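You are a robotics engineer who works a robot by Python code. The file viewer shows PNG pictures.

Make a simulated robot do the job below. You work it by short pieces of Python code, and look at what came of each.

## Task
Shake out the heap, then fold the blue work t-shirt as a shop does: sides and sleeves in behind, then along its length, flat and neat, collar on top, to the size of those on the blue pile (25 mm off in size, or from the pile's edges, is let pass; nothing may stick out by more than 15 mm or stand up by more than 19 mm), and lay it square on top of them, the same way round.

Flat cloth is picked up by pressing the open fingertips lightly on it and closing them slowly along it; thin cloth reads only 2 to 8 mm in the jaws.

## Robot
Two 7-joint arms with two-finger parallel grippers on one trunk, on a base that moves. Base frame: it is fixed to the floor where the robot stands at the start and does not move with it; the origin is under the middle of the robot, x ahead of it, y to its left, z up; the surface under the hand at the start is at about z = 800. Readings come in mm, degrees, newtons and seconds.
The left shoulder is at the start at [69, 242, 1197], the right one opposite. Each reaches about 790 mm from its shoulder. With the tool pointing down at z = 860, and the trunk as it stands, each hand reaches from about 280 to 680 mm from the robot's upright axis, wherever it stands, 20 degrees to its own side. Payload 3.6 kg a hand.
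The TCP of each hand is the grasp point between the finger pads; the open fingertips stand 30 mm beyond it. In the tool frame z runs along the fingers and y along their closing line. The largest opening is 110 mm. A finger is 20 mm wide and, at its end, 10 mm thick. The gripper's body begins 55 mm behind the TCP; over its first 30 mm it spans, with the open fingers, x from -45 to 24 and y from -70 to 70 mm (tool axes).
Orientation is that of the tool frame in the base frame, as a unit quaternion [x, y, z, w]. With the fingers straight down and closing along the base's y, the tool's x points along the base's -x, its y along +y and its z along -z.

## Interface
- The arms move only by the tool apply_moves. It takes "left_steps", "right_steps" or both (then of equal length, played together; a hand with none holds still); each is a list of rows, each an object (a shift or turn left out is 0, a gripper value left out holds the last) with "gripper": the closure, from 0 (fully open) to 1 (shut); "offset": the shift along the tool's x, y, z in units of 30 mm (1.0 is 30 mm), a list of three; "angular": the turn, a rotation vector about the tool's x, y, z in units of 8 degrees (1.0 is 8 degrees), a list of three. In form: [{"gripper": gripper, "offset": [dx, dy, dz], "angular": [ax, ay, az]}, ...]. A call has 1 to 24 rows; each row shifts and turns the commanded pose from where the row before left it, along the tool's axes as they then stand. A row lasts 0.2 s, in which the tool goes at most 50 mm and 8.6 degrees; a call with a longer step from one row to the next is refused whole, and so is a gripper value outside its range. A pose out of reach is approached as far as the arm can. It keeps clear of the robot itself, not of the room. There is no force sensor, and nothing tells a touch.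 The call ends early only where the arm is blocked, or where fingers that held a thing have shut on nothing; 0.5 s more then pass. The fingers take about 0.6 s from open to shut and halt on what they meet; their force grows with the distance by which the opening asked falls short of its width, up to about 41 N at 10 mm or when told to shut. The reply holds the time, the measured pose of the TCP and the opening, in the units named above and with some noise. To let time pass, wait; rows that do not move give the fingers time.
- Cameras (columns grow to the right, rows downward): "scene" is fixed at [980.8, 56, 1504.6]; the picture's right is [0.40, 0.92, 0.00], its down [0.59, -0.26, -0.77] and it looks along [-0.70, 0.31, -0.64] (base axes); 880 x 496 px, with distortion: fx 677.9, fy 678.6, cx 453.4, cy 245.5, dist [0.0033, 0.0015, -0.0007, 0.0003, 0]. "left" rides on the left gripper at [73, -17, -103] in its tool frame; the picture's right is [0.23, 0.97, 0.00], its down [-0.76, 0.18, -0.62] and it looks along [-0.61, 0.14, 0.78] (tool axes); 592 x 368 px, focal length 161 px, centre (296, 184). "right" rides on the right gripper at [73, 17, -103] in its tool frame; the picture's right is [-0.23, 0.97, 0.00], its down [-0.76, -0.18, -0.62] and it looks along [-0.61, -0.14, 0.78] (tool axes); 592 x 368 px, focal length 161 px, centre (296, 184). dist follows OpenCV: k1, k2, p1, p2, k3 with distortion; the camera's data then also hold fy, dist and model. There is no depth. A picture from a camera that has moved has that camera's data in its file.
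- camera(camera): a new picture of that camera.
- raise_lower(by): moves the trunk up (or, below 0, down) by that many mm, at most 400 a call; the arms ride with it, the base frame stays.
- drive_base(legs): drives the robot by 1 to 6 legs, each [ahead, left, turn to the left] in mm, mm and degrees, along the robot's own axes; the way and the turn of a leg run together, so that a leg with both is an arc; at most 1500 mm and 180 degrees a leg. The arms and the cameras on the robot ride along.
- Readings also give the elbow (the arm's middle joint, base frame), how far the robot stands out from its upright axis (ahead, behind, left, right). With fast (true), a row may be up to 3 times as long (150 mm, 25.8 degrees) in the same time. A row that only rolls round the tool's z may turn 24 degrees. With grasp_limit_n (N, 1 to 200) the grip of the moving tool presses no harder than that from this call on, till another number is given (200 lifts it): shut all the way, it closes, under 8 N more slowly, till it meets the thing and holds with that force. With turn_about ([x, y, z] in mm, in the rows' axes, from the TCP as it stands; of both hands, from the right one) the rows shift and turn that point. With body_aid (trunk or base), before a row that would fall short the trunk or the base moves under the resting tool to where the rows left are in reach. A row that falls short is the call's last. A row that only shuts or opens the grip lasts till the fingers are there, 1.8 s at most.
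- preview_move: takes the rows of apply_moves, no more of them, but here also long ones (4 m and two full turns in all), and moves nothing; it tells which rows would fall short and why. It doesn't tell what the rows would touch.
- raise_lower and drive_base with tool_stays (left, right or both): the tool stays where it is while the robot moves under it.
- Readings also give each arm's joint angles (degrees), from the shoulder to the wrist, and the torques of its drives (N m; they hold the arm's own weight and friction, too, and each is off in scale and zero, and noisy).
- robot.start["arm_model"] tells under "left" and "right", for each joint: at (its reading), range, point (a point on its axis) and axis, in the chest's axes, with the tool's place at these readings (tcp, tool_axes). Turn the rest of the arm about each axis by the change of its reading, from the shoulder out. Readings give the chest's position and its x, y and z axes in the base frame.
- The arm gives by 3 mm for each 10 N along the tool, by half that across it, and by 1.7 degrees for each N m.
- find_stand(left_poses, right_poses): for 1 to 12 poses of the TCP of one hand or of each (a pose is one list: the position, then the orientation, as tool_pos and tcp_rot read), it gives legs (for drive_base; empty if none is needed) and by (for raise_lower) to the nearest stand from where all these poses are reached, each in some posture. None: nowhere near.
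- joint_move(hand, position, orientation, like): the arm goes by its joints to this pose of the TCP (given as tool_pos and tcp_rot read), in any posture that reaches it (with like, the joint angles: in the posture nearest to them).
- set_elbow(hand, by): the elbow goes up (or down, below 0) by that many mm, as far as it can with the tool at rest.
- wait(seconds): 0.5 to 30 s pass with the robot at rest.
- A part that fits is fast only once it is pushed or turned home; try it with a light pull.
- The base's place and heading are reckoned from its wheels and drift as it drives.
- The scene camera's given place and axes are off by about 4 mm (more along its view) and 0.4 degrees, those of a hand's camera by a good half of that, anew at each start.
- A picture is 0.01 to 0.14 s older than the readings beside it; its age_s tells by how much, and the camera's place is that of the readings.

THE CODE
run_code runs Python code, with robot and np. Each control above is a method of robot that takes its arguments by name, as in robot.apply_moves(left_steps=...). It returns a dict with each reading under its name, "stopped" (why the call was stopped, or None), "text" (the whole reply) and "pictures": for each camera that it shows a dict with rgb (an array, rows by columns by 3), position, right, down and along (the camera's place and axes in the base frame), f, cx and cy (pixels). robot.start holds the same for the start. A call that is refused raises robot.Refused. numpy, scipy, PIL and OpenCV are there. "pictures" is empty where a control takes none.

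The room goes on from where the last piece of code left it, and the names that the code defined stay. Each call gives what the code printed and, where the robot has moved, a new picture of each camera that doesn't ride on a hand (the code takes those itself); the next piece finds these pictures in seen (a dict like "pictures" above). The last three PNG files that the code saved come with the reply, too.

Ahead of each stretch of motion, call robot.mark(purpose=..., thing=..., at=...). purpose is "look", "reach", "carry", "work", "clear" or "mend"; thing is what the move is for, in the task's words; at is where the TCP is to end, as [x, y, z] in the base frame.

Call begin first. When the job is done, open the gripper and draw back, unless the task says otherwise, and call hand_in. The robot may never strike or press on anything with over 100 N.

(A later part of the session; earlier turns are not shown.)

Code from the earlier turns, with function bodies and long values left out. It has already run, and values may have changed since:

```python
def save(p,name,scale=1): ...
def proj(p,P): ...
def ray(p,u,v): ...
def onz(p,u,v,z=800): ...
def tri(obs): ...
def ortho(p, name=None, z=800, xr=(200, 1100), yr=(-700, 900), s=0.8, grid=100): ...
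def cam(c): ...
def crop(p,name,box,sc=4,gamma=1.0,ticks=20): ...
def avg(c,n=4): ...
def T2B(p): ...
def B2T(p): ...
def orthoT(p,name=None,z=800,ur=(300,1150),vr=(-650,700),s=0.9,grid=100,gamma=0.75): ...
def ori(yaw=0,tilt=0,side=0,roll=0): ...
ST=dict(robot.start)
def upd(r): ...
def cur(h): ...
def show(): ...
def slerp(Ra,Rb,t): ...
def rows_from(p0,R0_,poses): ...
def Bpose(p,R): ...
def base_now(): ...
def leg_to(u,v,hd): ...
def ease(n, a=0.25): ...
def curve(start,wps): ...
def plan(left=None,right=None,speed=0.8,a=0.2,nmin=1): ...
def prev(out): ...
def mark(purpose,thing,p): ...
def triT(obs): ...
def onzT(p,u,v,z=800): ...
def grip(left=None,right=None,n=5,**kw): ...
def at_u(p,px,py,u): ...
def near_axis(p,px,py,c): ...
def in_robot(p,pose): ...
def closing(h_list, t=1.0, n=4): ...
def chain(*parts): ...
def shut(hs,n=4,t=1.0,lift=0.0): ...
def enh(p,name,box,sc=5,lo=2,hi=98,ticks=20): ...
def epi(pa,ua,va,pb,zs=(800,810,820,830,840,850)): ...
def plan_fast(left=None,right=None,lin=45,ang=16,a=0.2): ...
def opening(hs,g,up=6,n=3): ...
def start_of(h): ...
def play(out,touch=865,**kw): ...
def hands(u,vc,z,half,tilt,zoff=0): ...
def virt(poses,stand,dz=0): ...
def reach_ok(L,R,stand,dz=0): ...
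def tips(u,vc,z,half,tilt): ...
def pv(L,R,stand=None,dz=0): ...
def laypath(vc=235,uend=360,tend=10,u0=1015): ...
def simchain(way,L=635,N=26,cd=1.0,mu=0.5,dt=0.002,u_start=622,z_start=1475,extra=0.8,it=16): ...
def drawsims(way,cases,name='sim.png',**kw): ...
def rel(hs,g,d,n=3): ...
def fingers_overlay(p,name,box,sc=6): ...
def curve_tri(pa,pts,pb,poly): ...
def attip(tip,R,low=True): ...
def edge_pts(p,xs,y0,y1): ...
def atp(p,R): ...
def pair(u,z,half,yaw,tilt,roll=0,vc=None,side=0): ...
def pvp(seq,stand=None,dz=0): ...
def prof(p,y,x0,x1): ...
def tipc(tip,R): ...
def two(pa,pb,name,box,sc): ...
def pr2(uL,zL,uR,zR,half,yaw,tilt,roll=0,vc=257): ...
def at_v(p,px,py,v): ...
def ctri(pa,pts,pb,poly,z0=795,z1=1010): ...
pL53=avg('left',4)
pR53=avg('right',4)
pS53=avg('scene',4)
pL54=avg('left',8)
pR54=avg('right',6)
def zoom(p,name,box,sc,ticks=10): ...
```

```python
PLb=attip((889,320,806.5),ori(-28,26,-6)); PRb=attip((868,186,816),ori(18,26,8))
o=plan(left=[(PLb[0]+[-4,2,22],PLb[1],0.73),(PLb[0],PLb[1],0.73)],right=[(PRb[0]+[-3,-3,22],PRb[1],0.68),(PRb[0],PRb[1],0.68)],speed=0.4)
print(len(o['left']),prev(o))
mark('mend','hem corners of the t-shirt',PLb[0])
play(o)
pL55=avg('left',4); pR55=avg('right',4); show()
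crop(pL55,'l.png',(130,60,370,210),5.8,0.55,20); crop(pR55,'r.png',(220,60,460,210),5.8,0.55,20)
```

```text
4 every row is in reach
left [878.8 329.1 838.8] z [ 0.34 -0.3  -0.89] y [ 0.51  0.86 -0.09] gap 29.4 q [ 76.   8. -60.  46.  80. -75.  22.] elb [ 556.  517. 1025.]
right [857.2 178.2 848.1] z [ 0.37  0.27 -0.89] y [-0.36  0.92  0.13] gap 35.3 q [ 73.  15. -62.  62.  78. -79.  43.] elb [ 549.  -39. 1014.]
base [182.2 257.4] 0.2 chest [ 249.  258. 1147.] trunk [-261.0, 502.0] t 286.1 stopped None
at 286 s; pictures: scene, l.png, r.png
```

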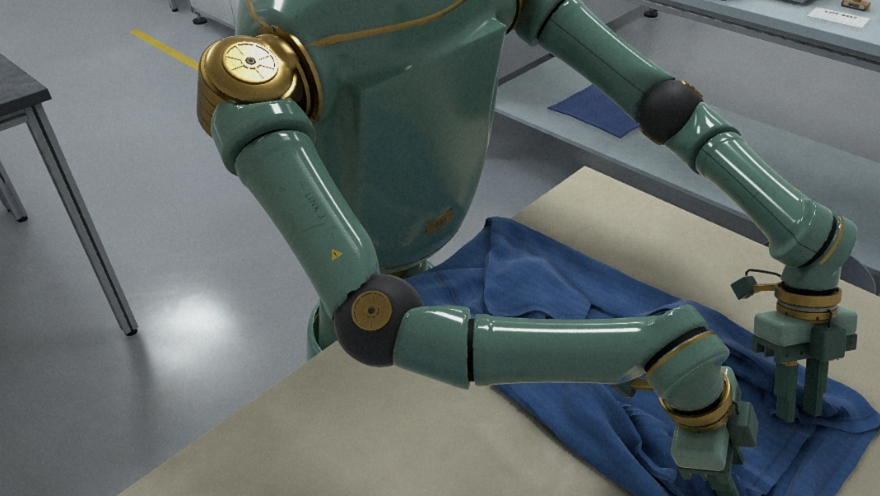

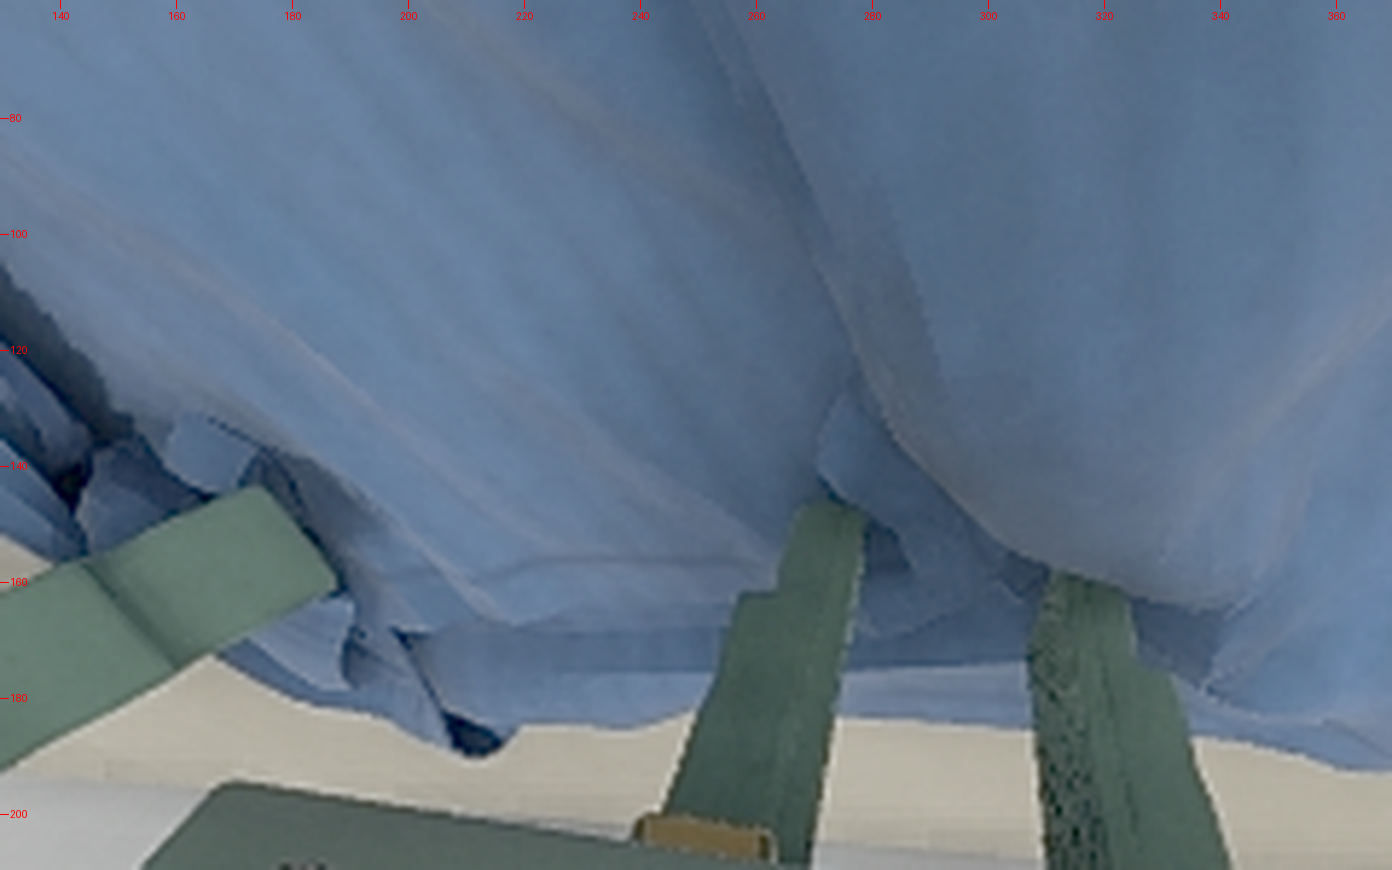

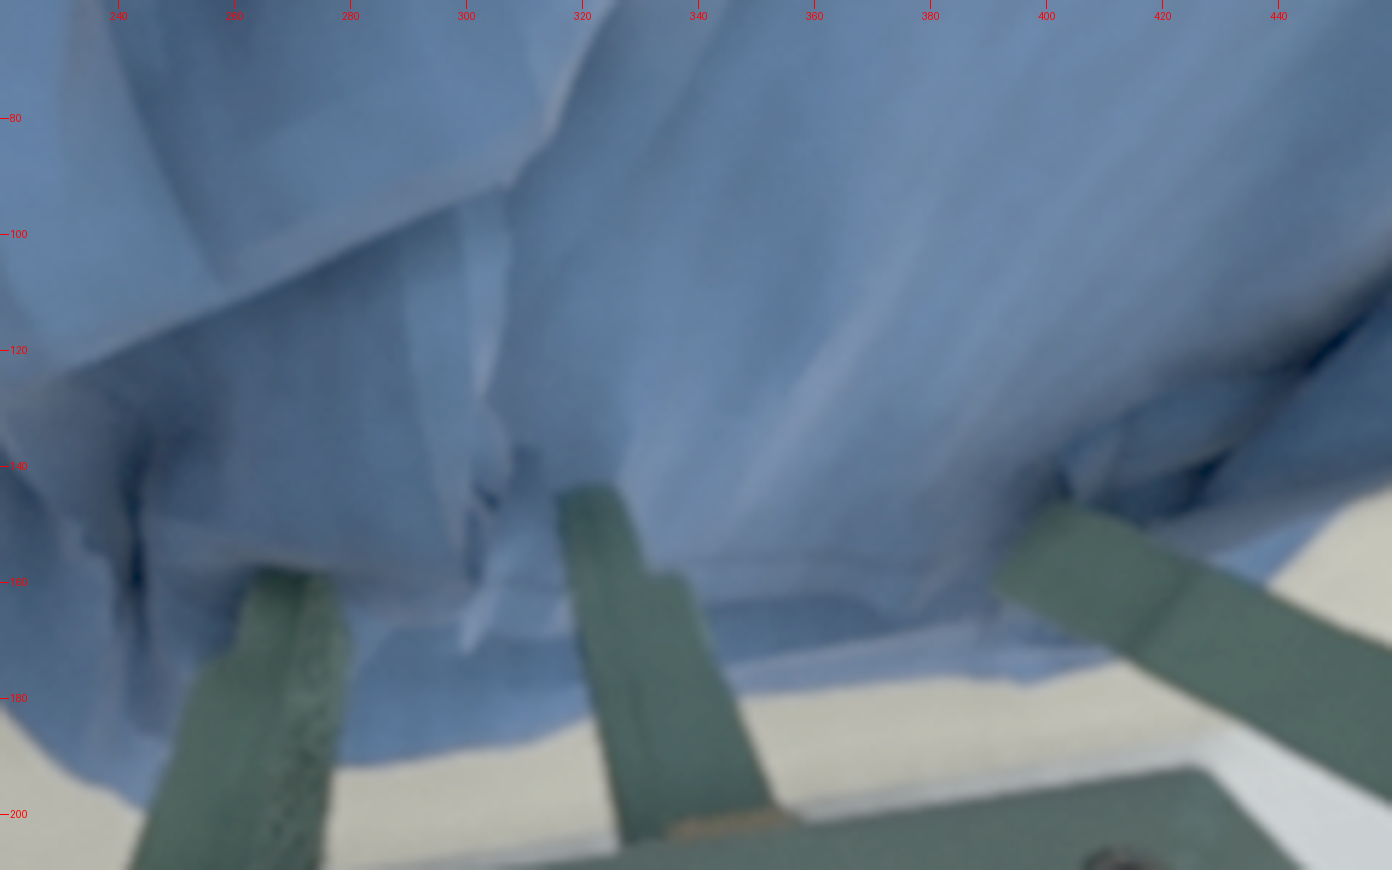

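```python
a=PLb[0]+[0,0,-1.5]; b=PRb[0]+[0,0,-1]
mark('mend','hem corners of the t-shirt',a)
play({'left':[(a,PLb[1],0.78),(a,PLb[1],1.0)],'right':[(b,PRb[1],0.75),(b,PRb[1],1.0)]}); show()
if ST['left_finger_gap']>1.2 and ST['right_finger_gap']>1.2:
    A=atp((905,335,858),ori(-18,32,-5)); B=atp((890,176,864),ori(14,32,5))
    play(plan(left=[A],right=[B],speed=0.45))
pL56=avg('left',4); pR56=avg('right',4); pS56=avg('scene',3); show()
crop(pL56,'l.png',(90,30,410,210),4.3,0.55,20); crop(pR56,'r.png',(190,30,510,210),4.3,0.55,20)
crop(pS56,'s.png',(660,290,880,496),5,0.6,20)
```

```text
left [879.2 329.8 837.3] z [ 0.34 -0.3  -0.89] y [ 0.5   0.86 -0.09] gap 2.1 q [ 76.   7. -60.  46.  80. -75.  22.] elb [ 556.  516. 1025.]
right [857.7 178.1 847.6] z [ 0.37  0.27 -0.89] y [-0.36  0.92  0.13] gap 2.4 q [ 73.  15. -62.  62.  78. -78.  43.] elb [ 549.  -39. 1014.]
base [182.2 257.4] 0.2 chest [ 249.  258. 1147.] trunk [-261.0, 502.0] t 287.3 stopped None
left [896.4 340.5 881.1] z [ 0.47 -0.25 -0.84] y [ 0.35  0.93 -0.07] gap 2.1 q [ 77.  11. -60.  55.  73. -74.  38.] elb [ 558.  536. 1033.]
right [882.  171.9 887.2] z [ 0.49  0.21 -0.84] y [-0.29  0.96  0.08] gap 2.4 q [ 76.  15. -62.  64.  71. -78.  50.] elb [ 555.  -40. 1028.]
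base [182.2 257.4] 0.2 chest [ 249.  258. 1147.] trunk [-261.0, 502.0] t 288.7 stopped None
at 289 s; pictures: scene, l.png, r.png, s.png
```

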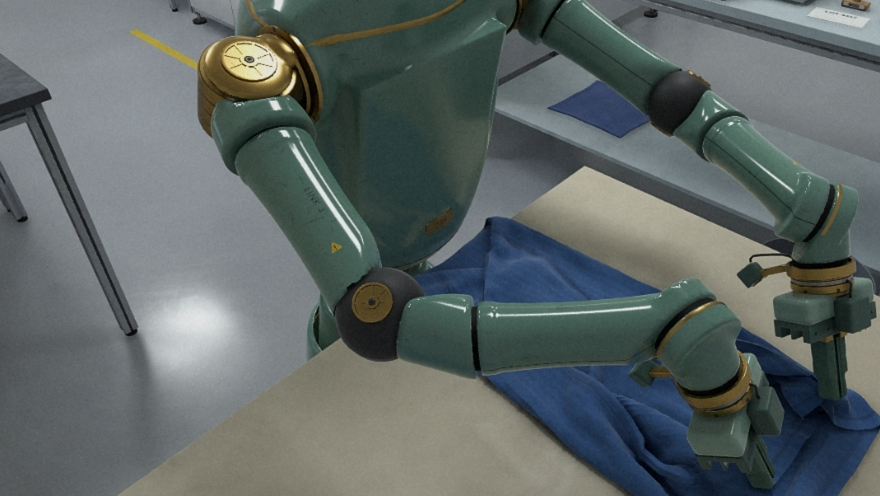

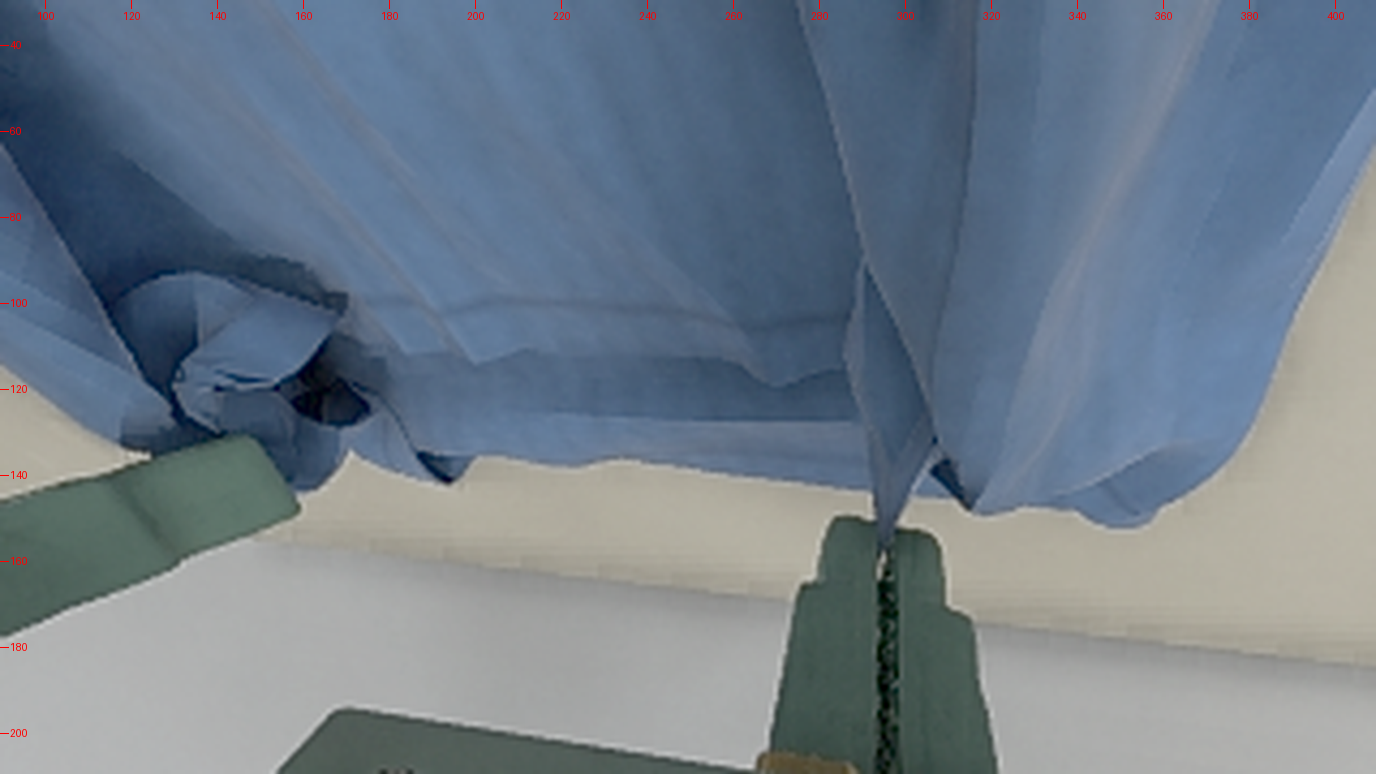

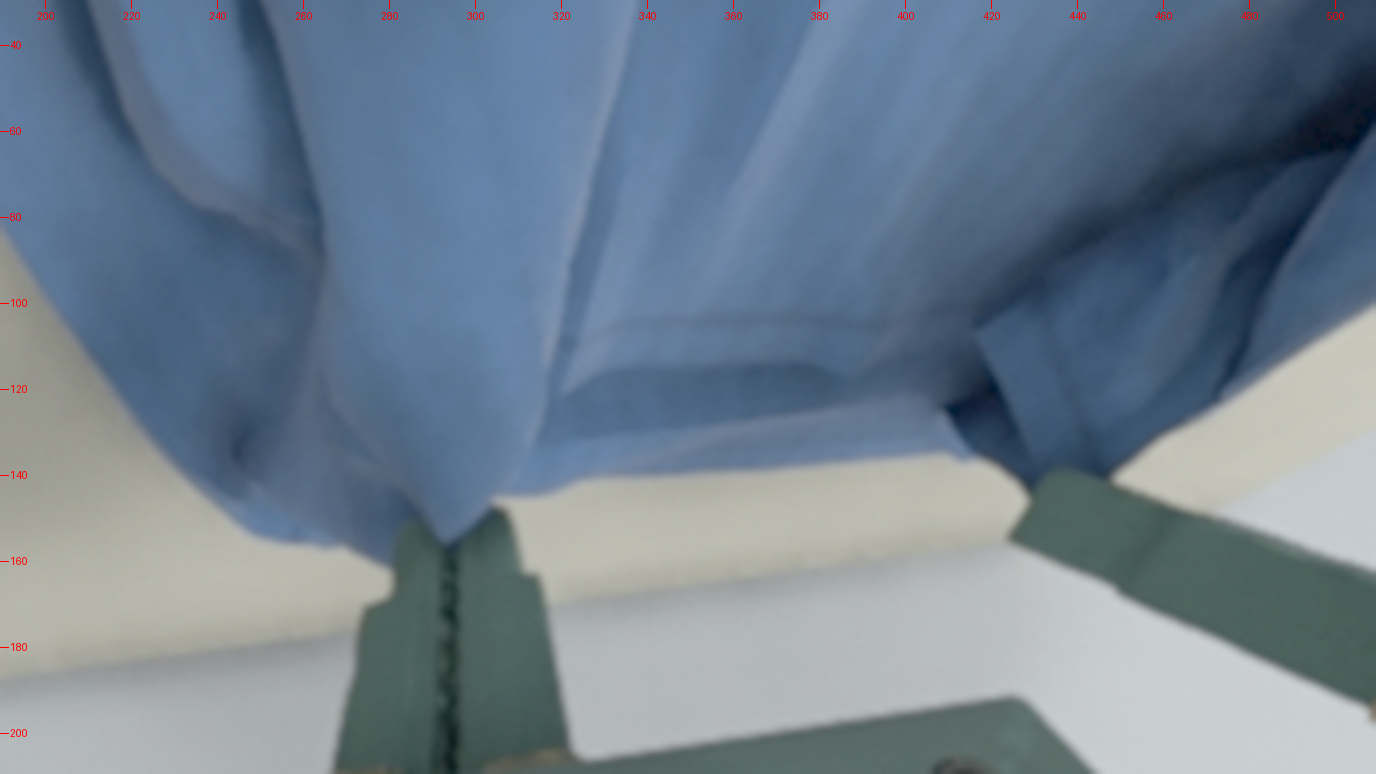

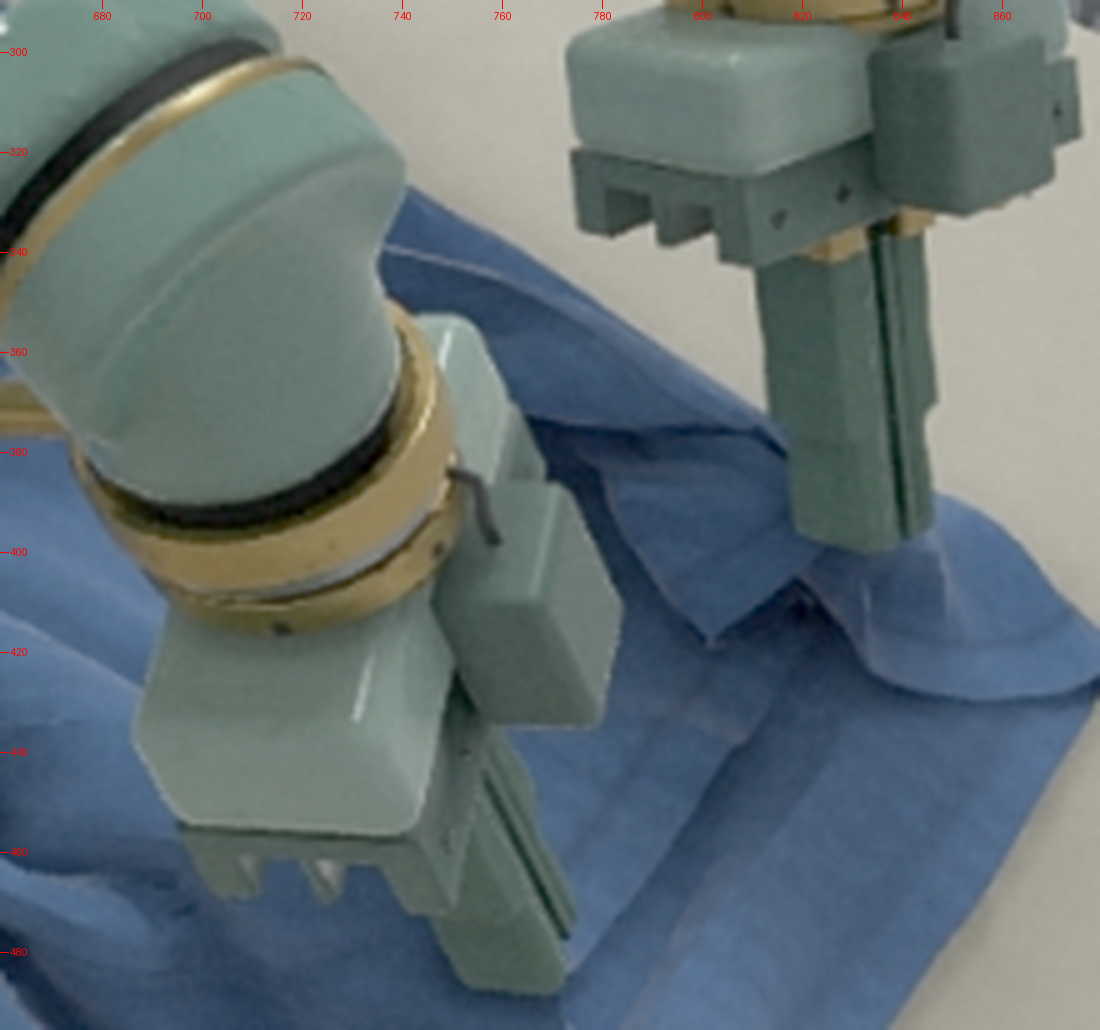

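```python
A=atp((950,474,880),ori(0,42,0)); B=atp((918,44,886),ori(0,38,0))
o=plan(left=[atp((930,400,895),ori(-8,38,-2)),A],right=[atp((905,115,900),ori(6,35,2)),B],speed=0.55)
print(len(o['left']),prev(o))
mark('mend','hem corners of the t-shirt',A[0])
play(o)
pL57=avg('left',4); pR57=avg('right',4); pS57=avg('scene',3); show()
crop(pL57,'l.png',(0,0,592,240),2.4,0.65,40); crop(pR57,'r.png',(0,0,592,240),2.4,0.65,40)
orthoT(pS57,'s.png',z=810,ur=(320,1000),vr=(-20,540),s=1.9,grid=50,gamma=0.65)
```

```text
6 every row is in reach
left [935.7 473.6 901. ] z [ 0.67 -0.   -0.74] y [-0.  1. -0.] gap 2.1 q [ 77.  22. -61.  59.  57. -68.  54.] elb [ 545.  596. 1036.]
right [905.4  43.8 908.1] z [ 0.62  0.   -0.79] y [0. 1. 0.] gap 2.4 q [ 76.  27. -62.  70.  63. -78.  62.] elb [ 538. -102. 1037.]
base [182.2 257.4] 0.2 chest [ 249.  258. 1148.] trunk [-261.0, 502.0] t 290.5 stopped None
at 291 s; pictures: scene, l.png, r.png, s.png
```

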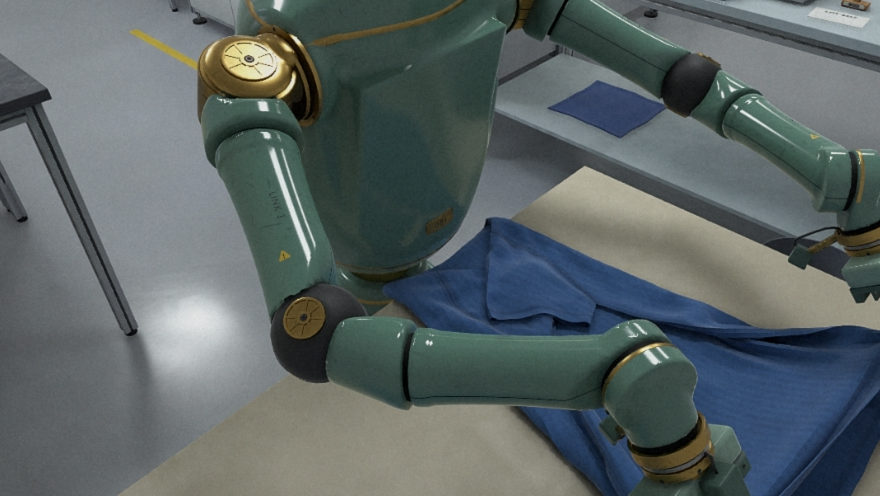

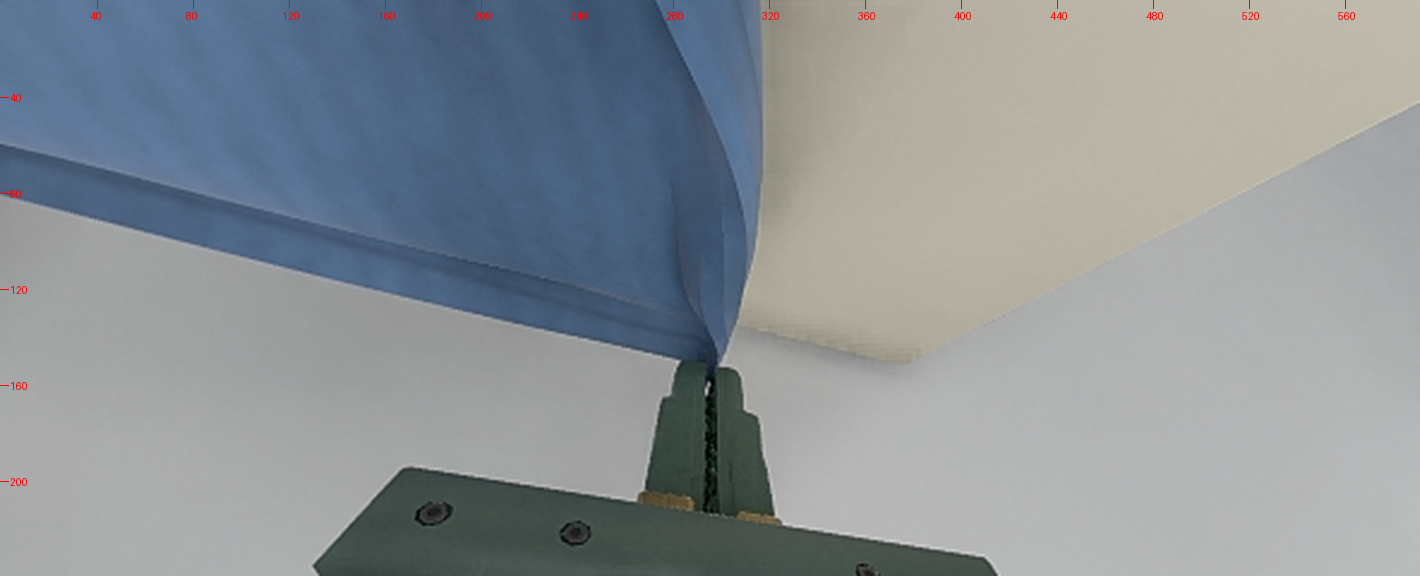

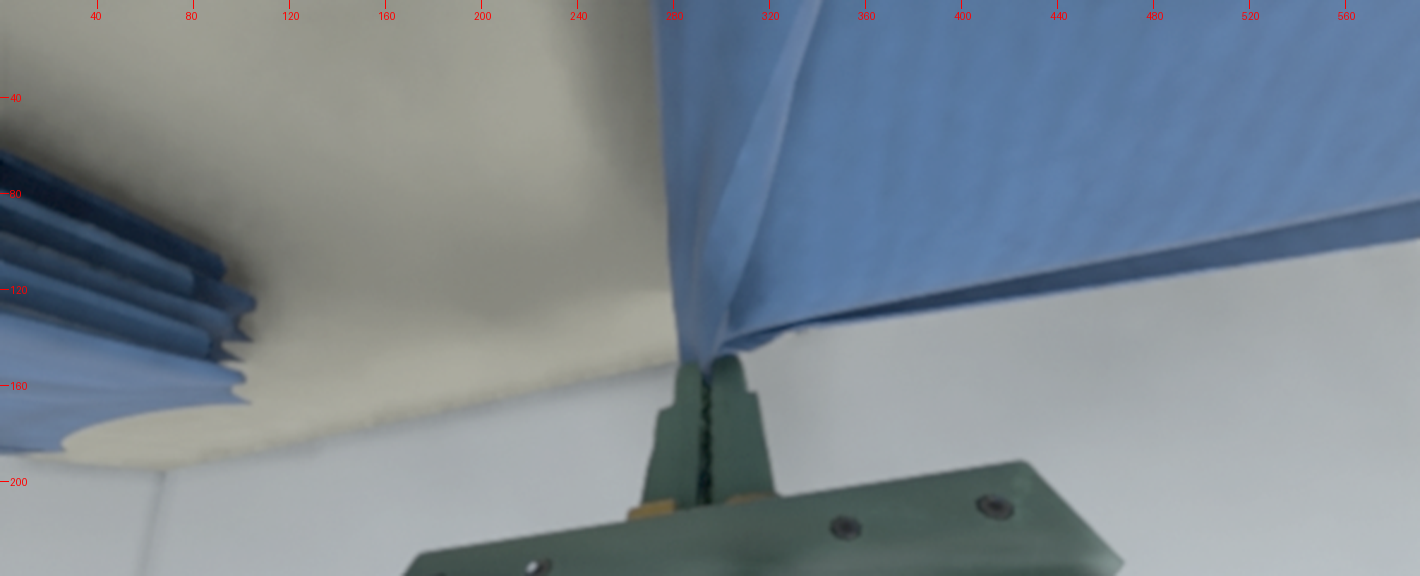

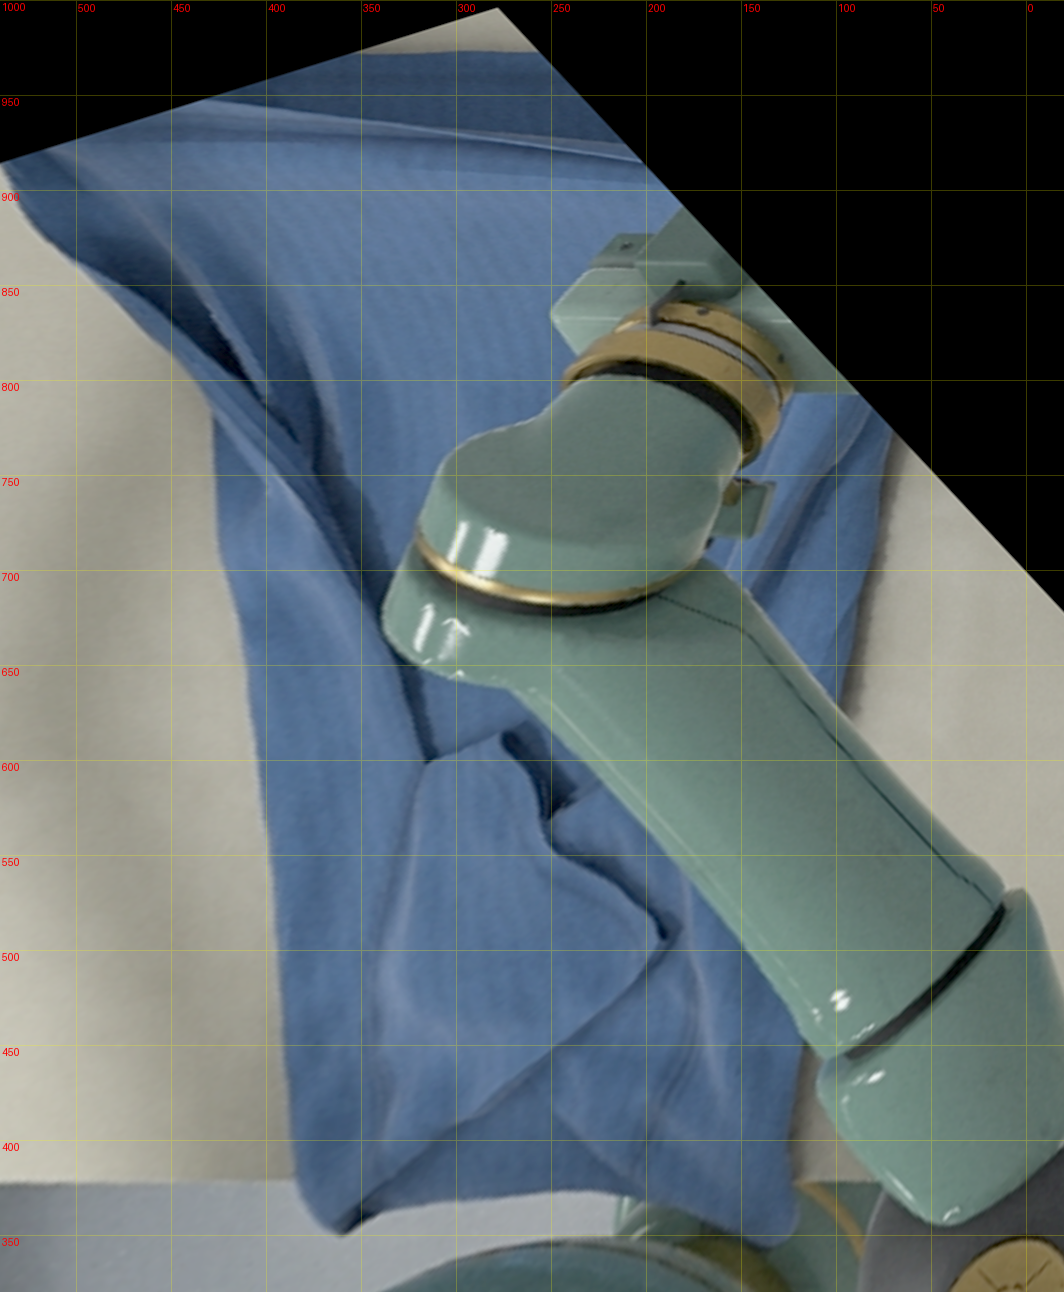

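```python
import inspect
show()
```

```text
left [935.7 473.6 901. ] z [ 0.67 -0.   -0.74] y [-0.  1. -0.] gap 2.1 q [ 77.  22. -61.  59.  57. -68.  54.] elb [ 545.  596. 1036.]
right [905.4  43.8 908.1] z [ 0.62  0.   -0.79] y [0. 1. 0.] gap 2.4 q [ 76.  27. -62.  70.  63. -78.  62.] elb [ 538. -102. 1037.]
base [182.2 257.4] 0.2 chest [ 249.  258. 1148.] trunk [-261.0, 502.0] t 290.5 stopped None
at 291 s; pictures: none, as the robot has not moved
```

```python
pS58=avg('scene',4); pL58=avg('left',4); pR58=avg('right',4)
crop(pS58,'a.png',(0,0,880,496),1.6,0.8,40)
crop(pL58,'b.png',(0,0,592,368),2.2,0.8,40)
crop(pR58,'c.png',(0,0,592,368),2.2,0.8,40)
```

```text
at 291 s; pictures: a.png, b.png, c.png
```

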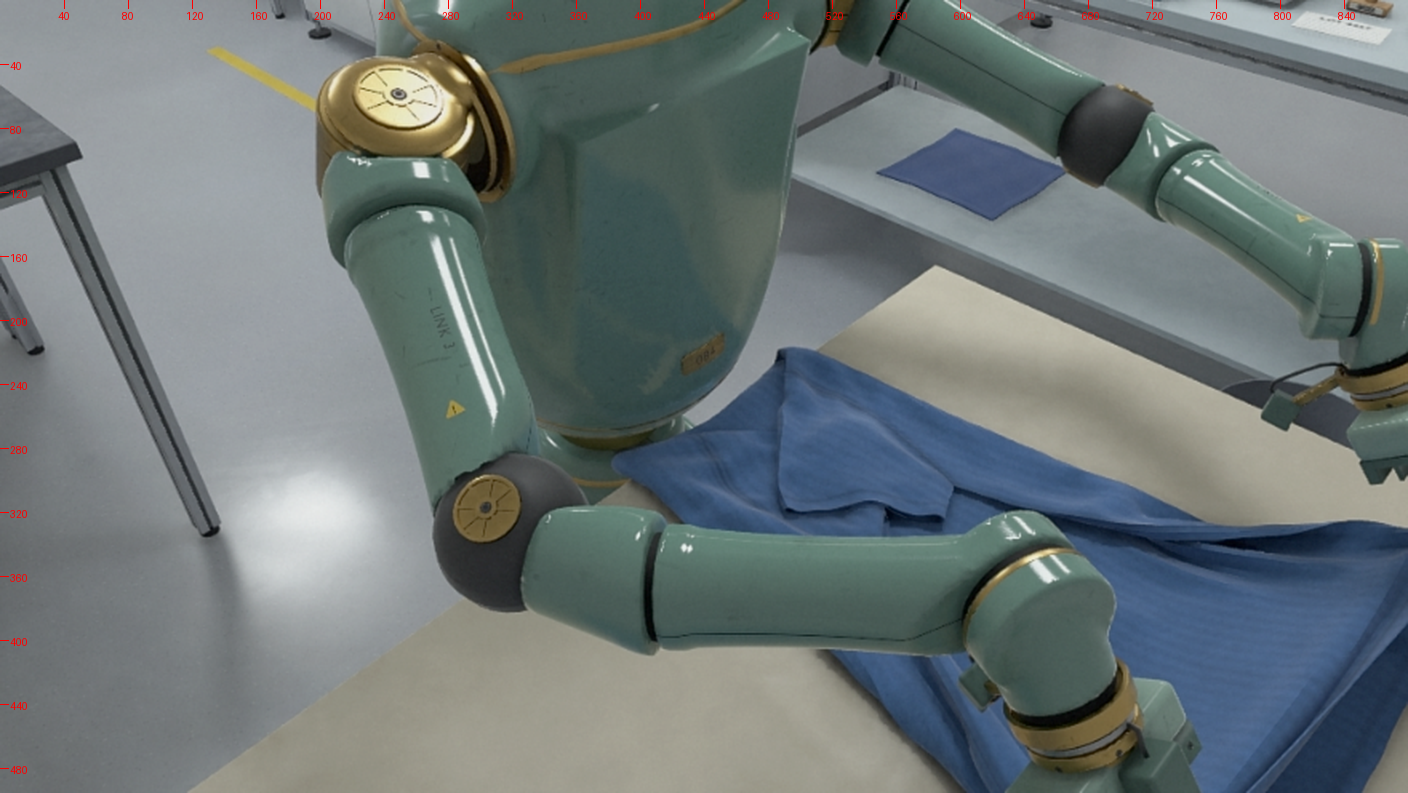

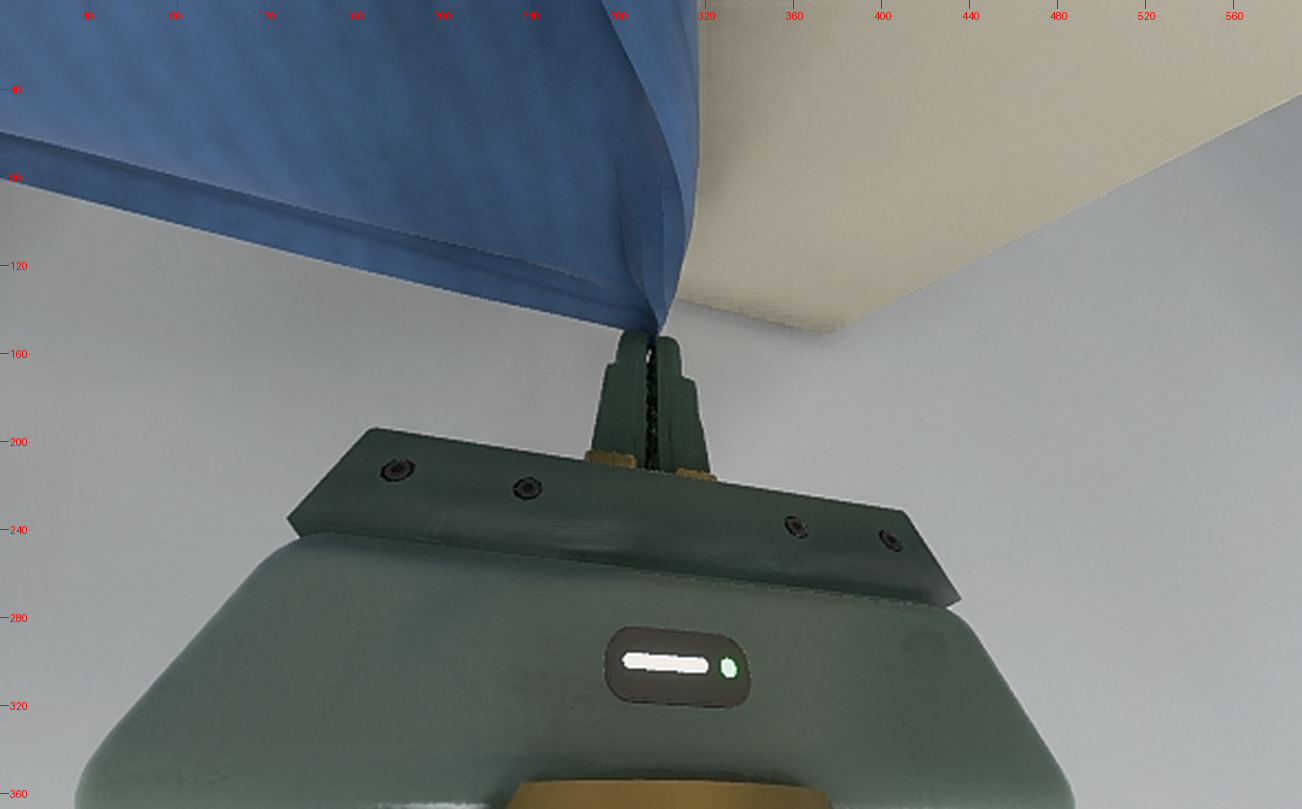

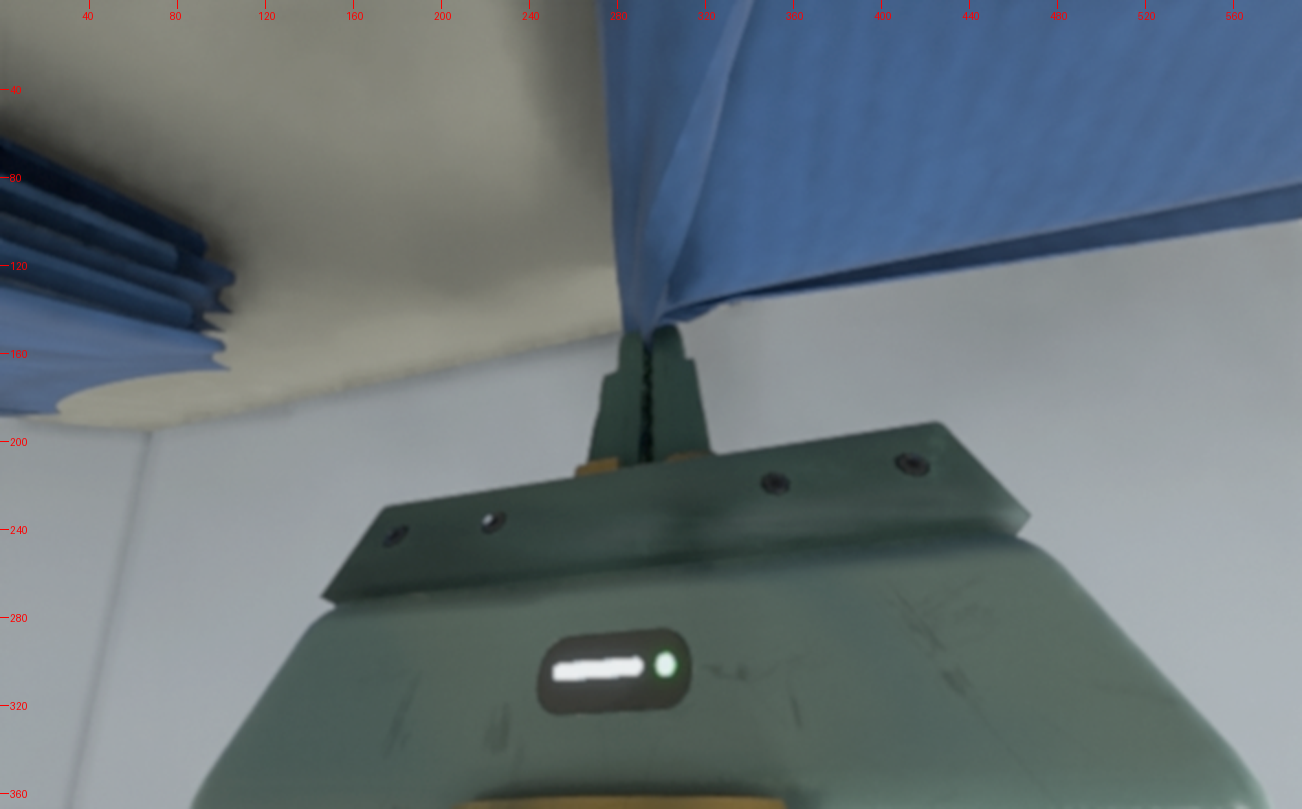

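```python
zoom(pS58,'a.png',(560,270,880,496),4.2,20)
orthoT(pS58,'b.png',z=806,ur=(300,1050),vr=(-50,560),s=1.5,grid=50)
for h in('left','right'):
    p,R=cur(h); pp=p+R@np.array([4,0,25.]); print(h,pp.round(), proj(pS58,T2B(pp)).round())
for q in[(598,314,812),(575,210,812)]: print(q,proj(pS58,T2B(np.array(q,float))).round())
```

```text
left [950. 474. 880.] [915. 335.]
right [918.  44. 886.] [735. 571.]
(598, 314, 812) [595. 303.]
(575, 210, 812) [538. 334.]
at 291 s; pictures: a.png, b.png
```

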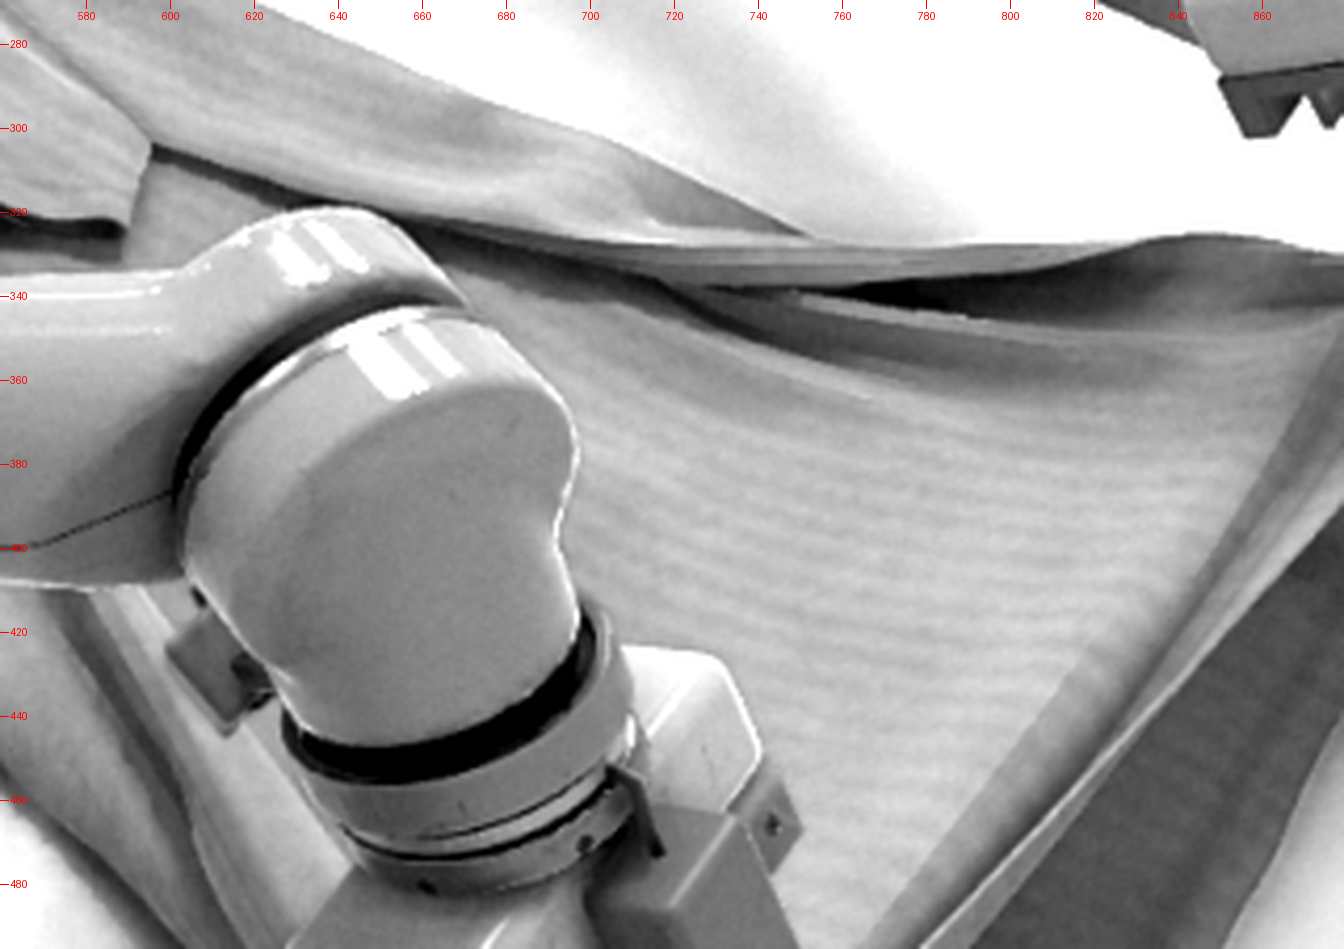

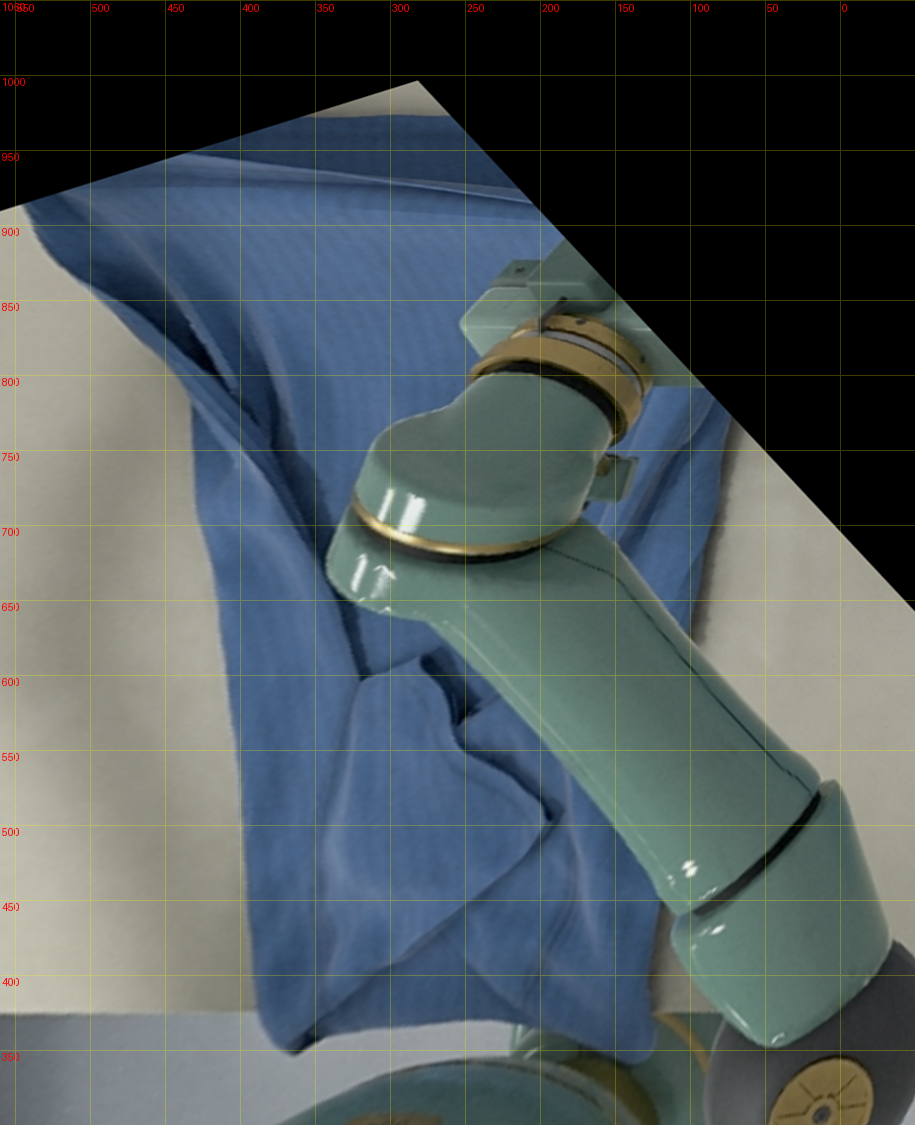

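```python
L=[atp((964,436,877),ori(-3,42,-2)),atp((975,396,882),ori(-8,43,-5)),atp((980,372,878),ori(-11,44,-8))]
Rr=[atp((933,81,882),ori(3,39,2)),atp((945,119,886),ori(8,40,5)),atp((950,142,882),ori(11,41,8))]
out=plan(left=L,right=Rr,speed=0.35)
print(len(out['left']),prev(out))
```

```text
7 every row is in reach
at 291 s; pictures: scene
```

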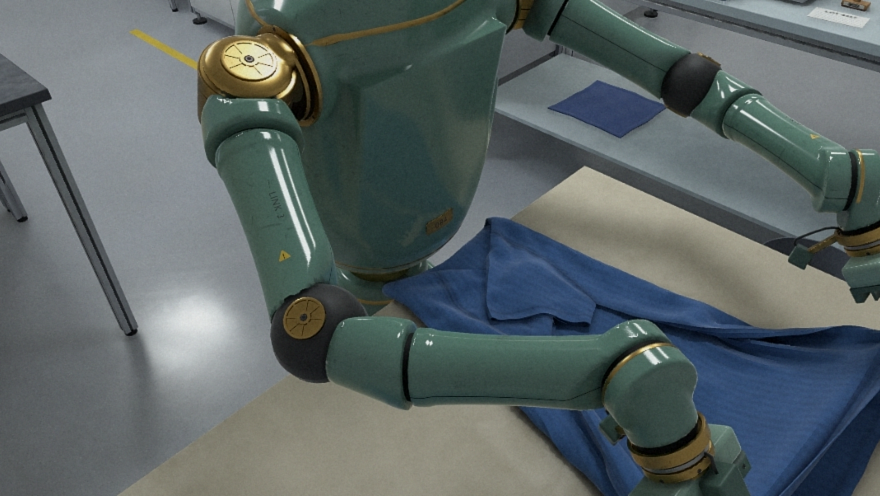

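```python
mark('work','sides of the blue work t-shirt',L[-1][0])
out=plan(left=L,right=Rr,speed=0.28)
play(out); show()
pS59=avg('scene',4); pL59=avg('left',4); pR59=avg('right',4)
orthoT(pS59,'a.png',z=806,ur=(300,1050),vr=(-50,560),s=1.3,grid=50)
crop(pL59,'b.png',(60,0,532,220),2.8,0.75,40)
crop(pR59,'c.png',(60,0,532,220),2.8,0.75,40)
```

```text
left [967.3 379.3 897.9] z [ 0.65 -0.27 -0.72] y [ 0.28  0.95 -0.1 ] gap 2.1 q [ 81.   6. -56.  33.  69. -52.  20.] elb [ 567.  510. 1055.]
right [937.5 136.1 902.8] z [ 0.61  0.26 -0.75] y [-0.28  0.96  0.1 ] gap 2.4 q [ 78.  15. -59.  52.  68. -62.  35.] elb [ 560.  -37. 1039.]
base [182.2 257.4] 0.2 chest [ 249.  258. 1148.] trunk [-261.0, 502.0] t 293.2 stopped None
at 294 s; pictures: scene, a.png, b.png, c.png
```

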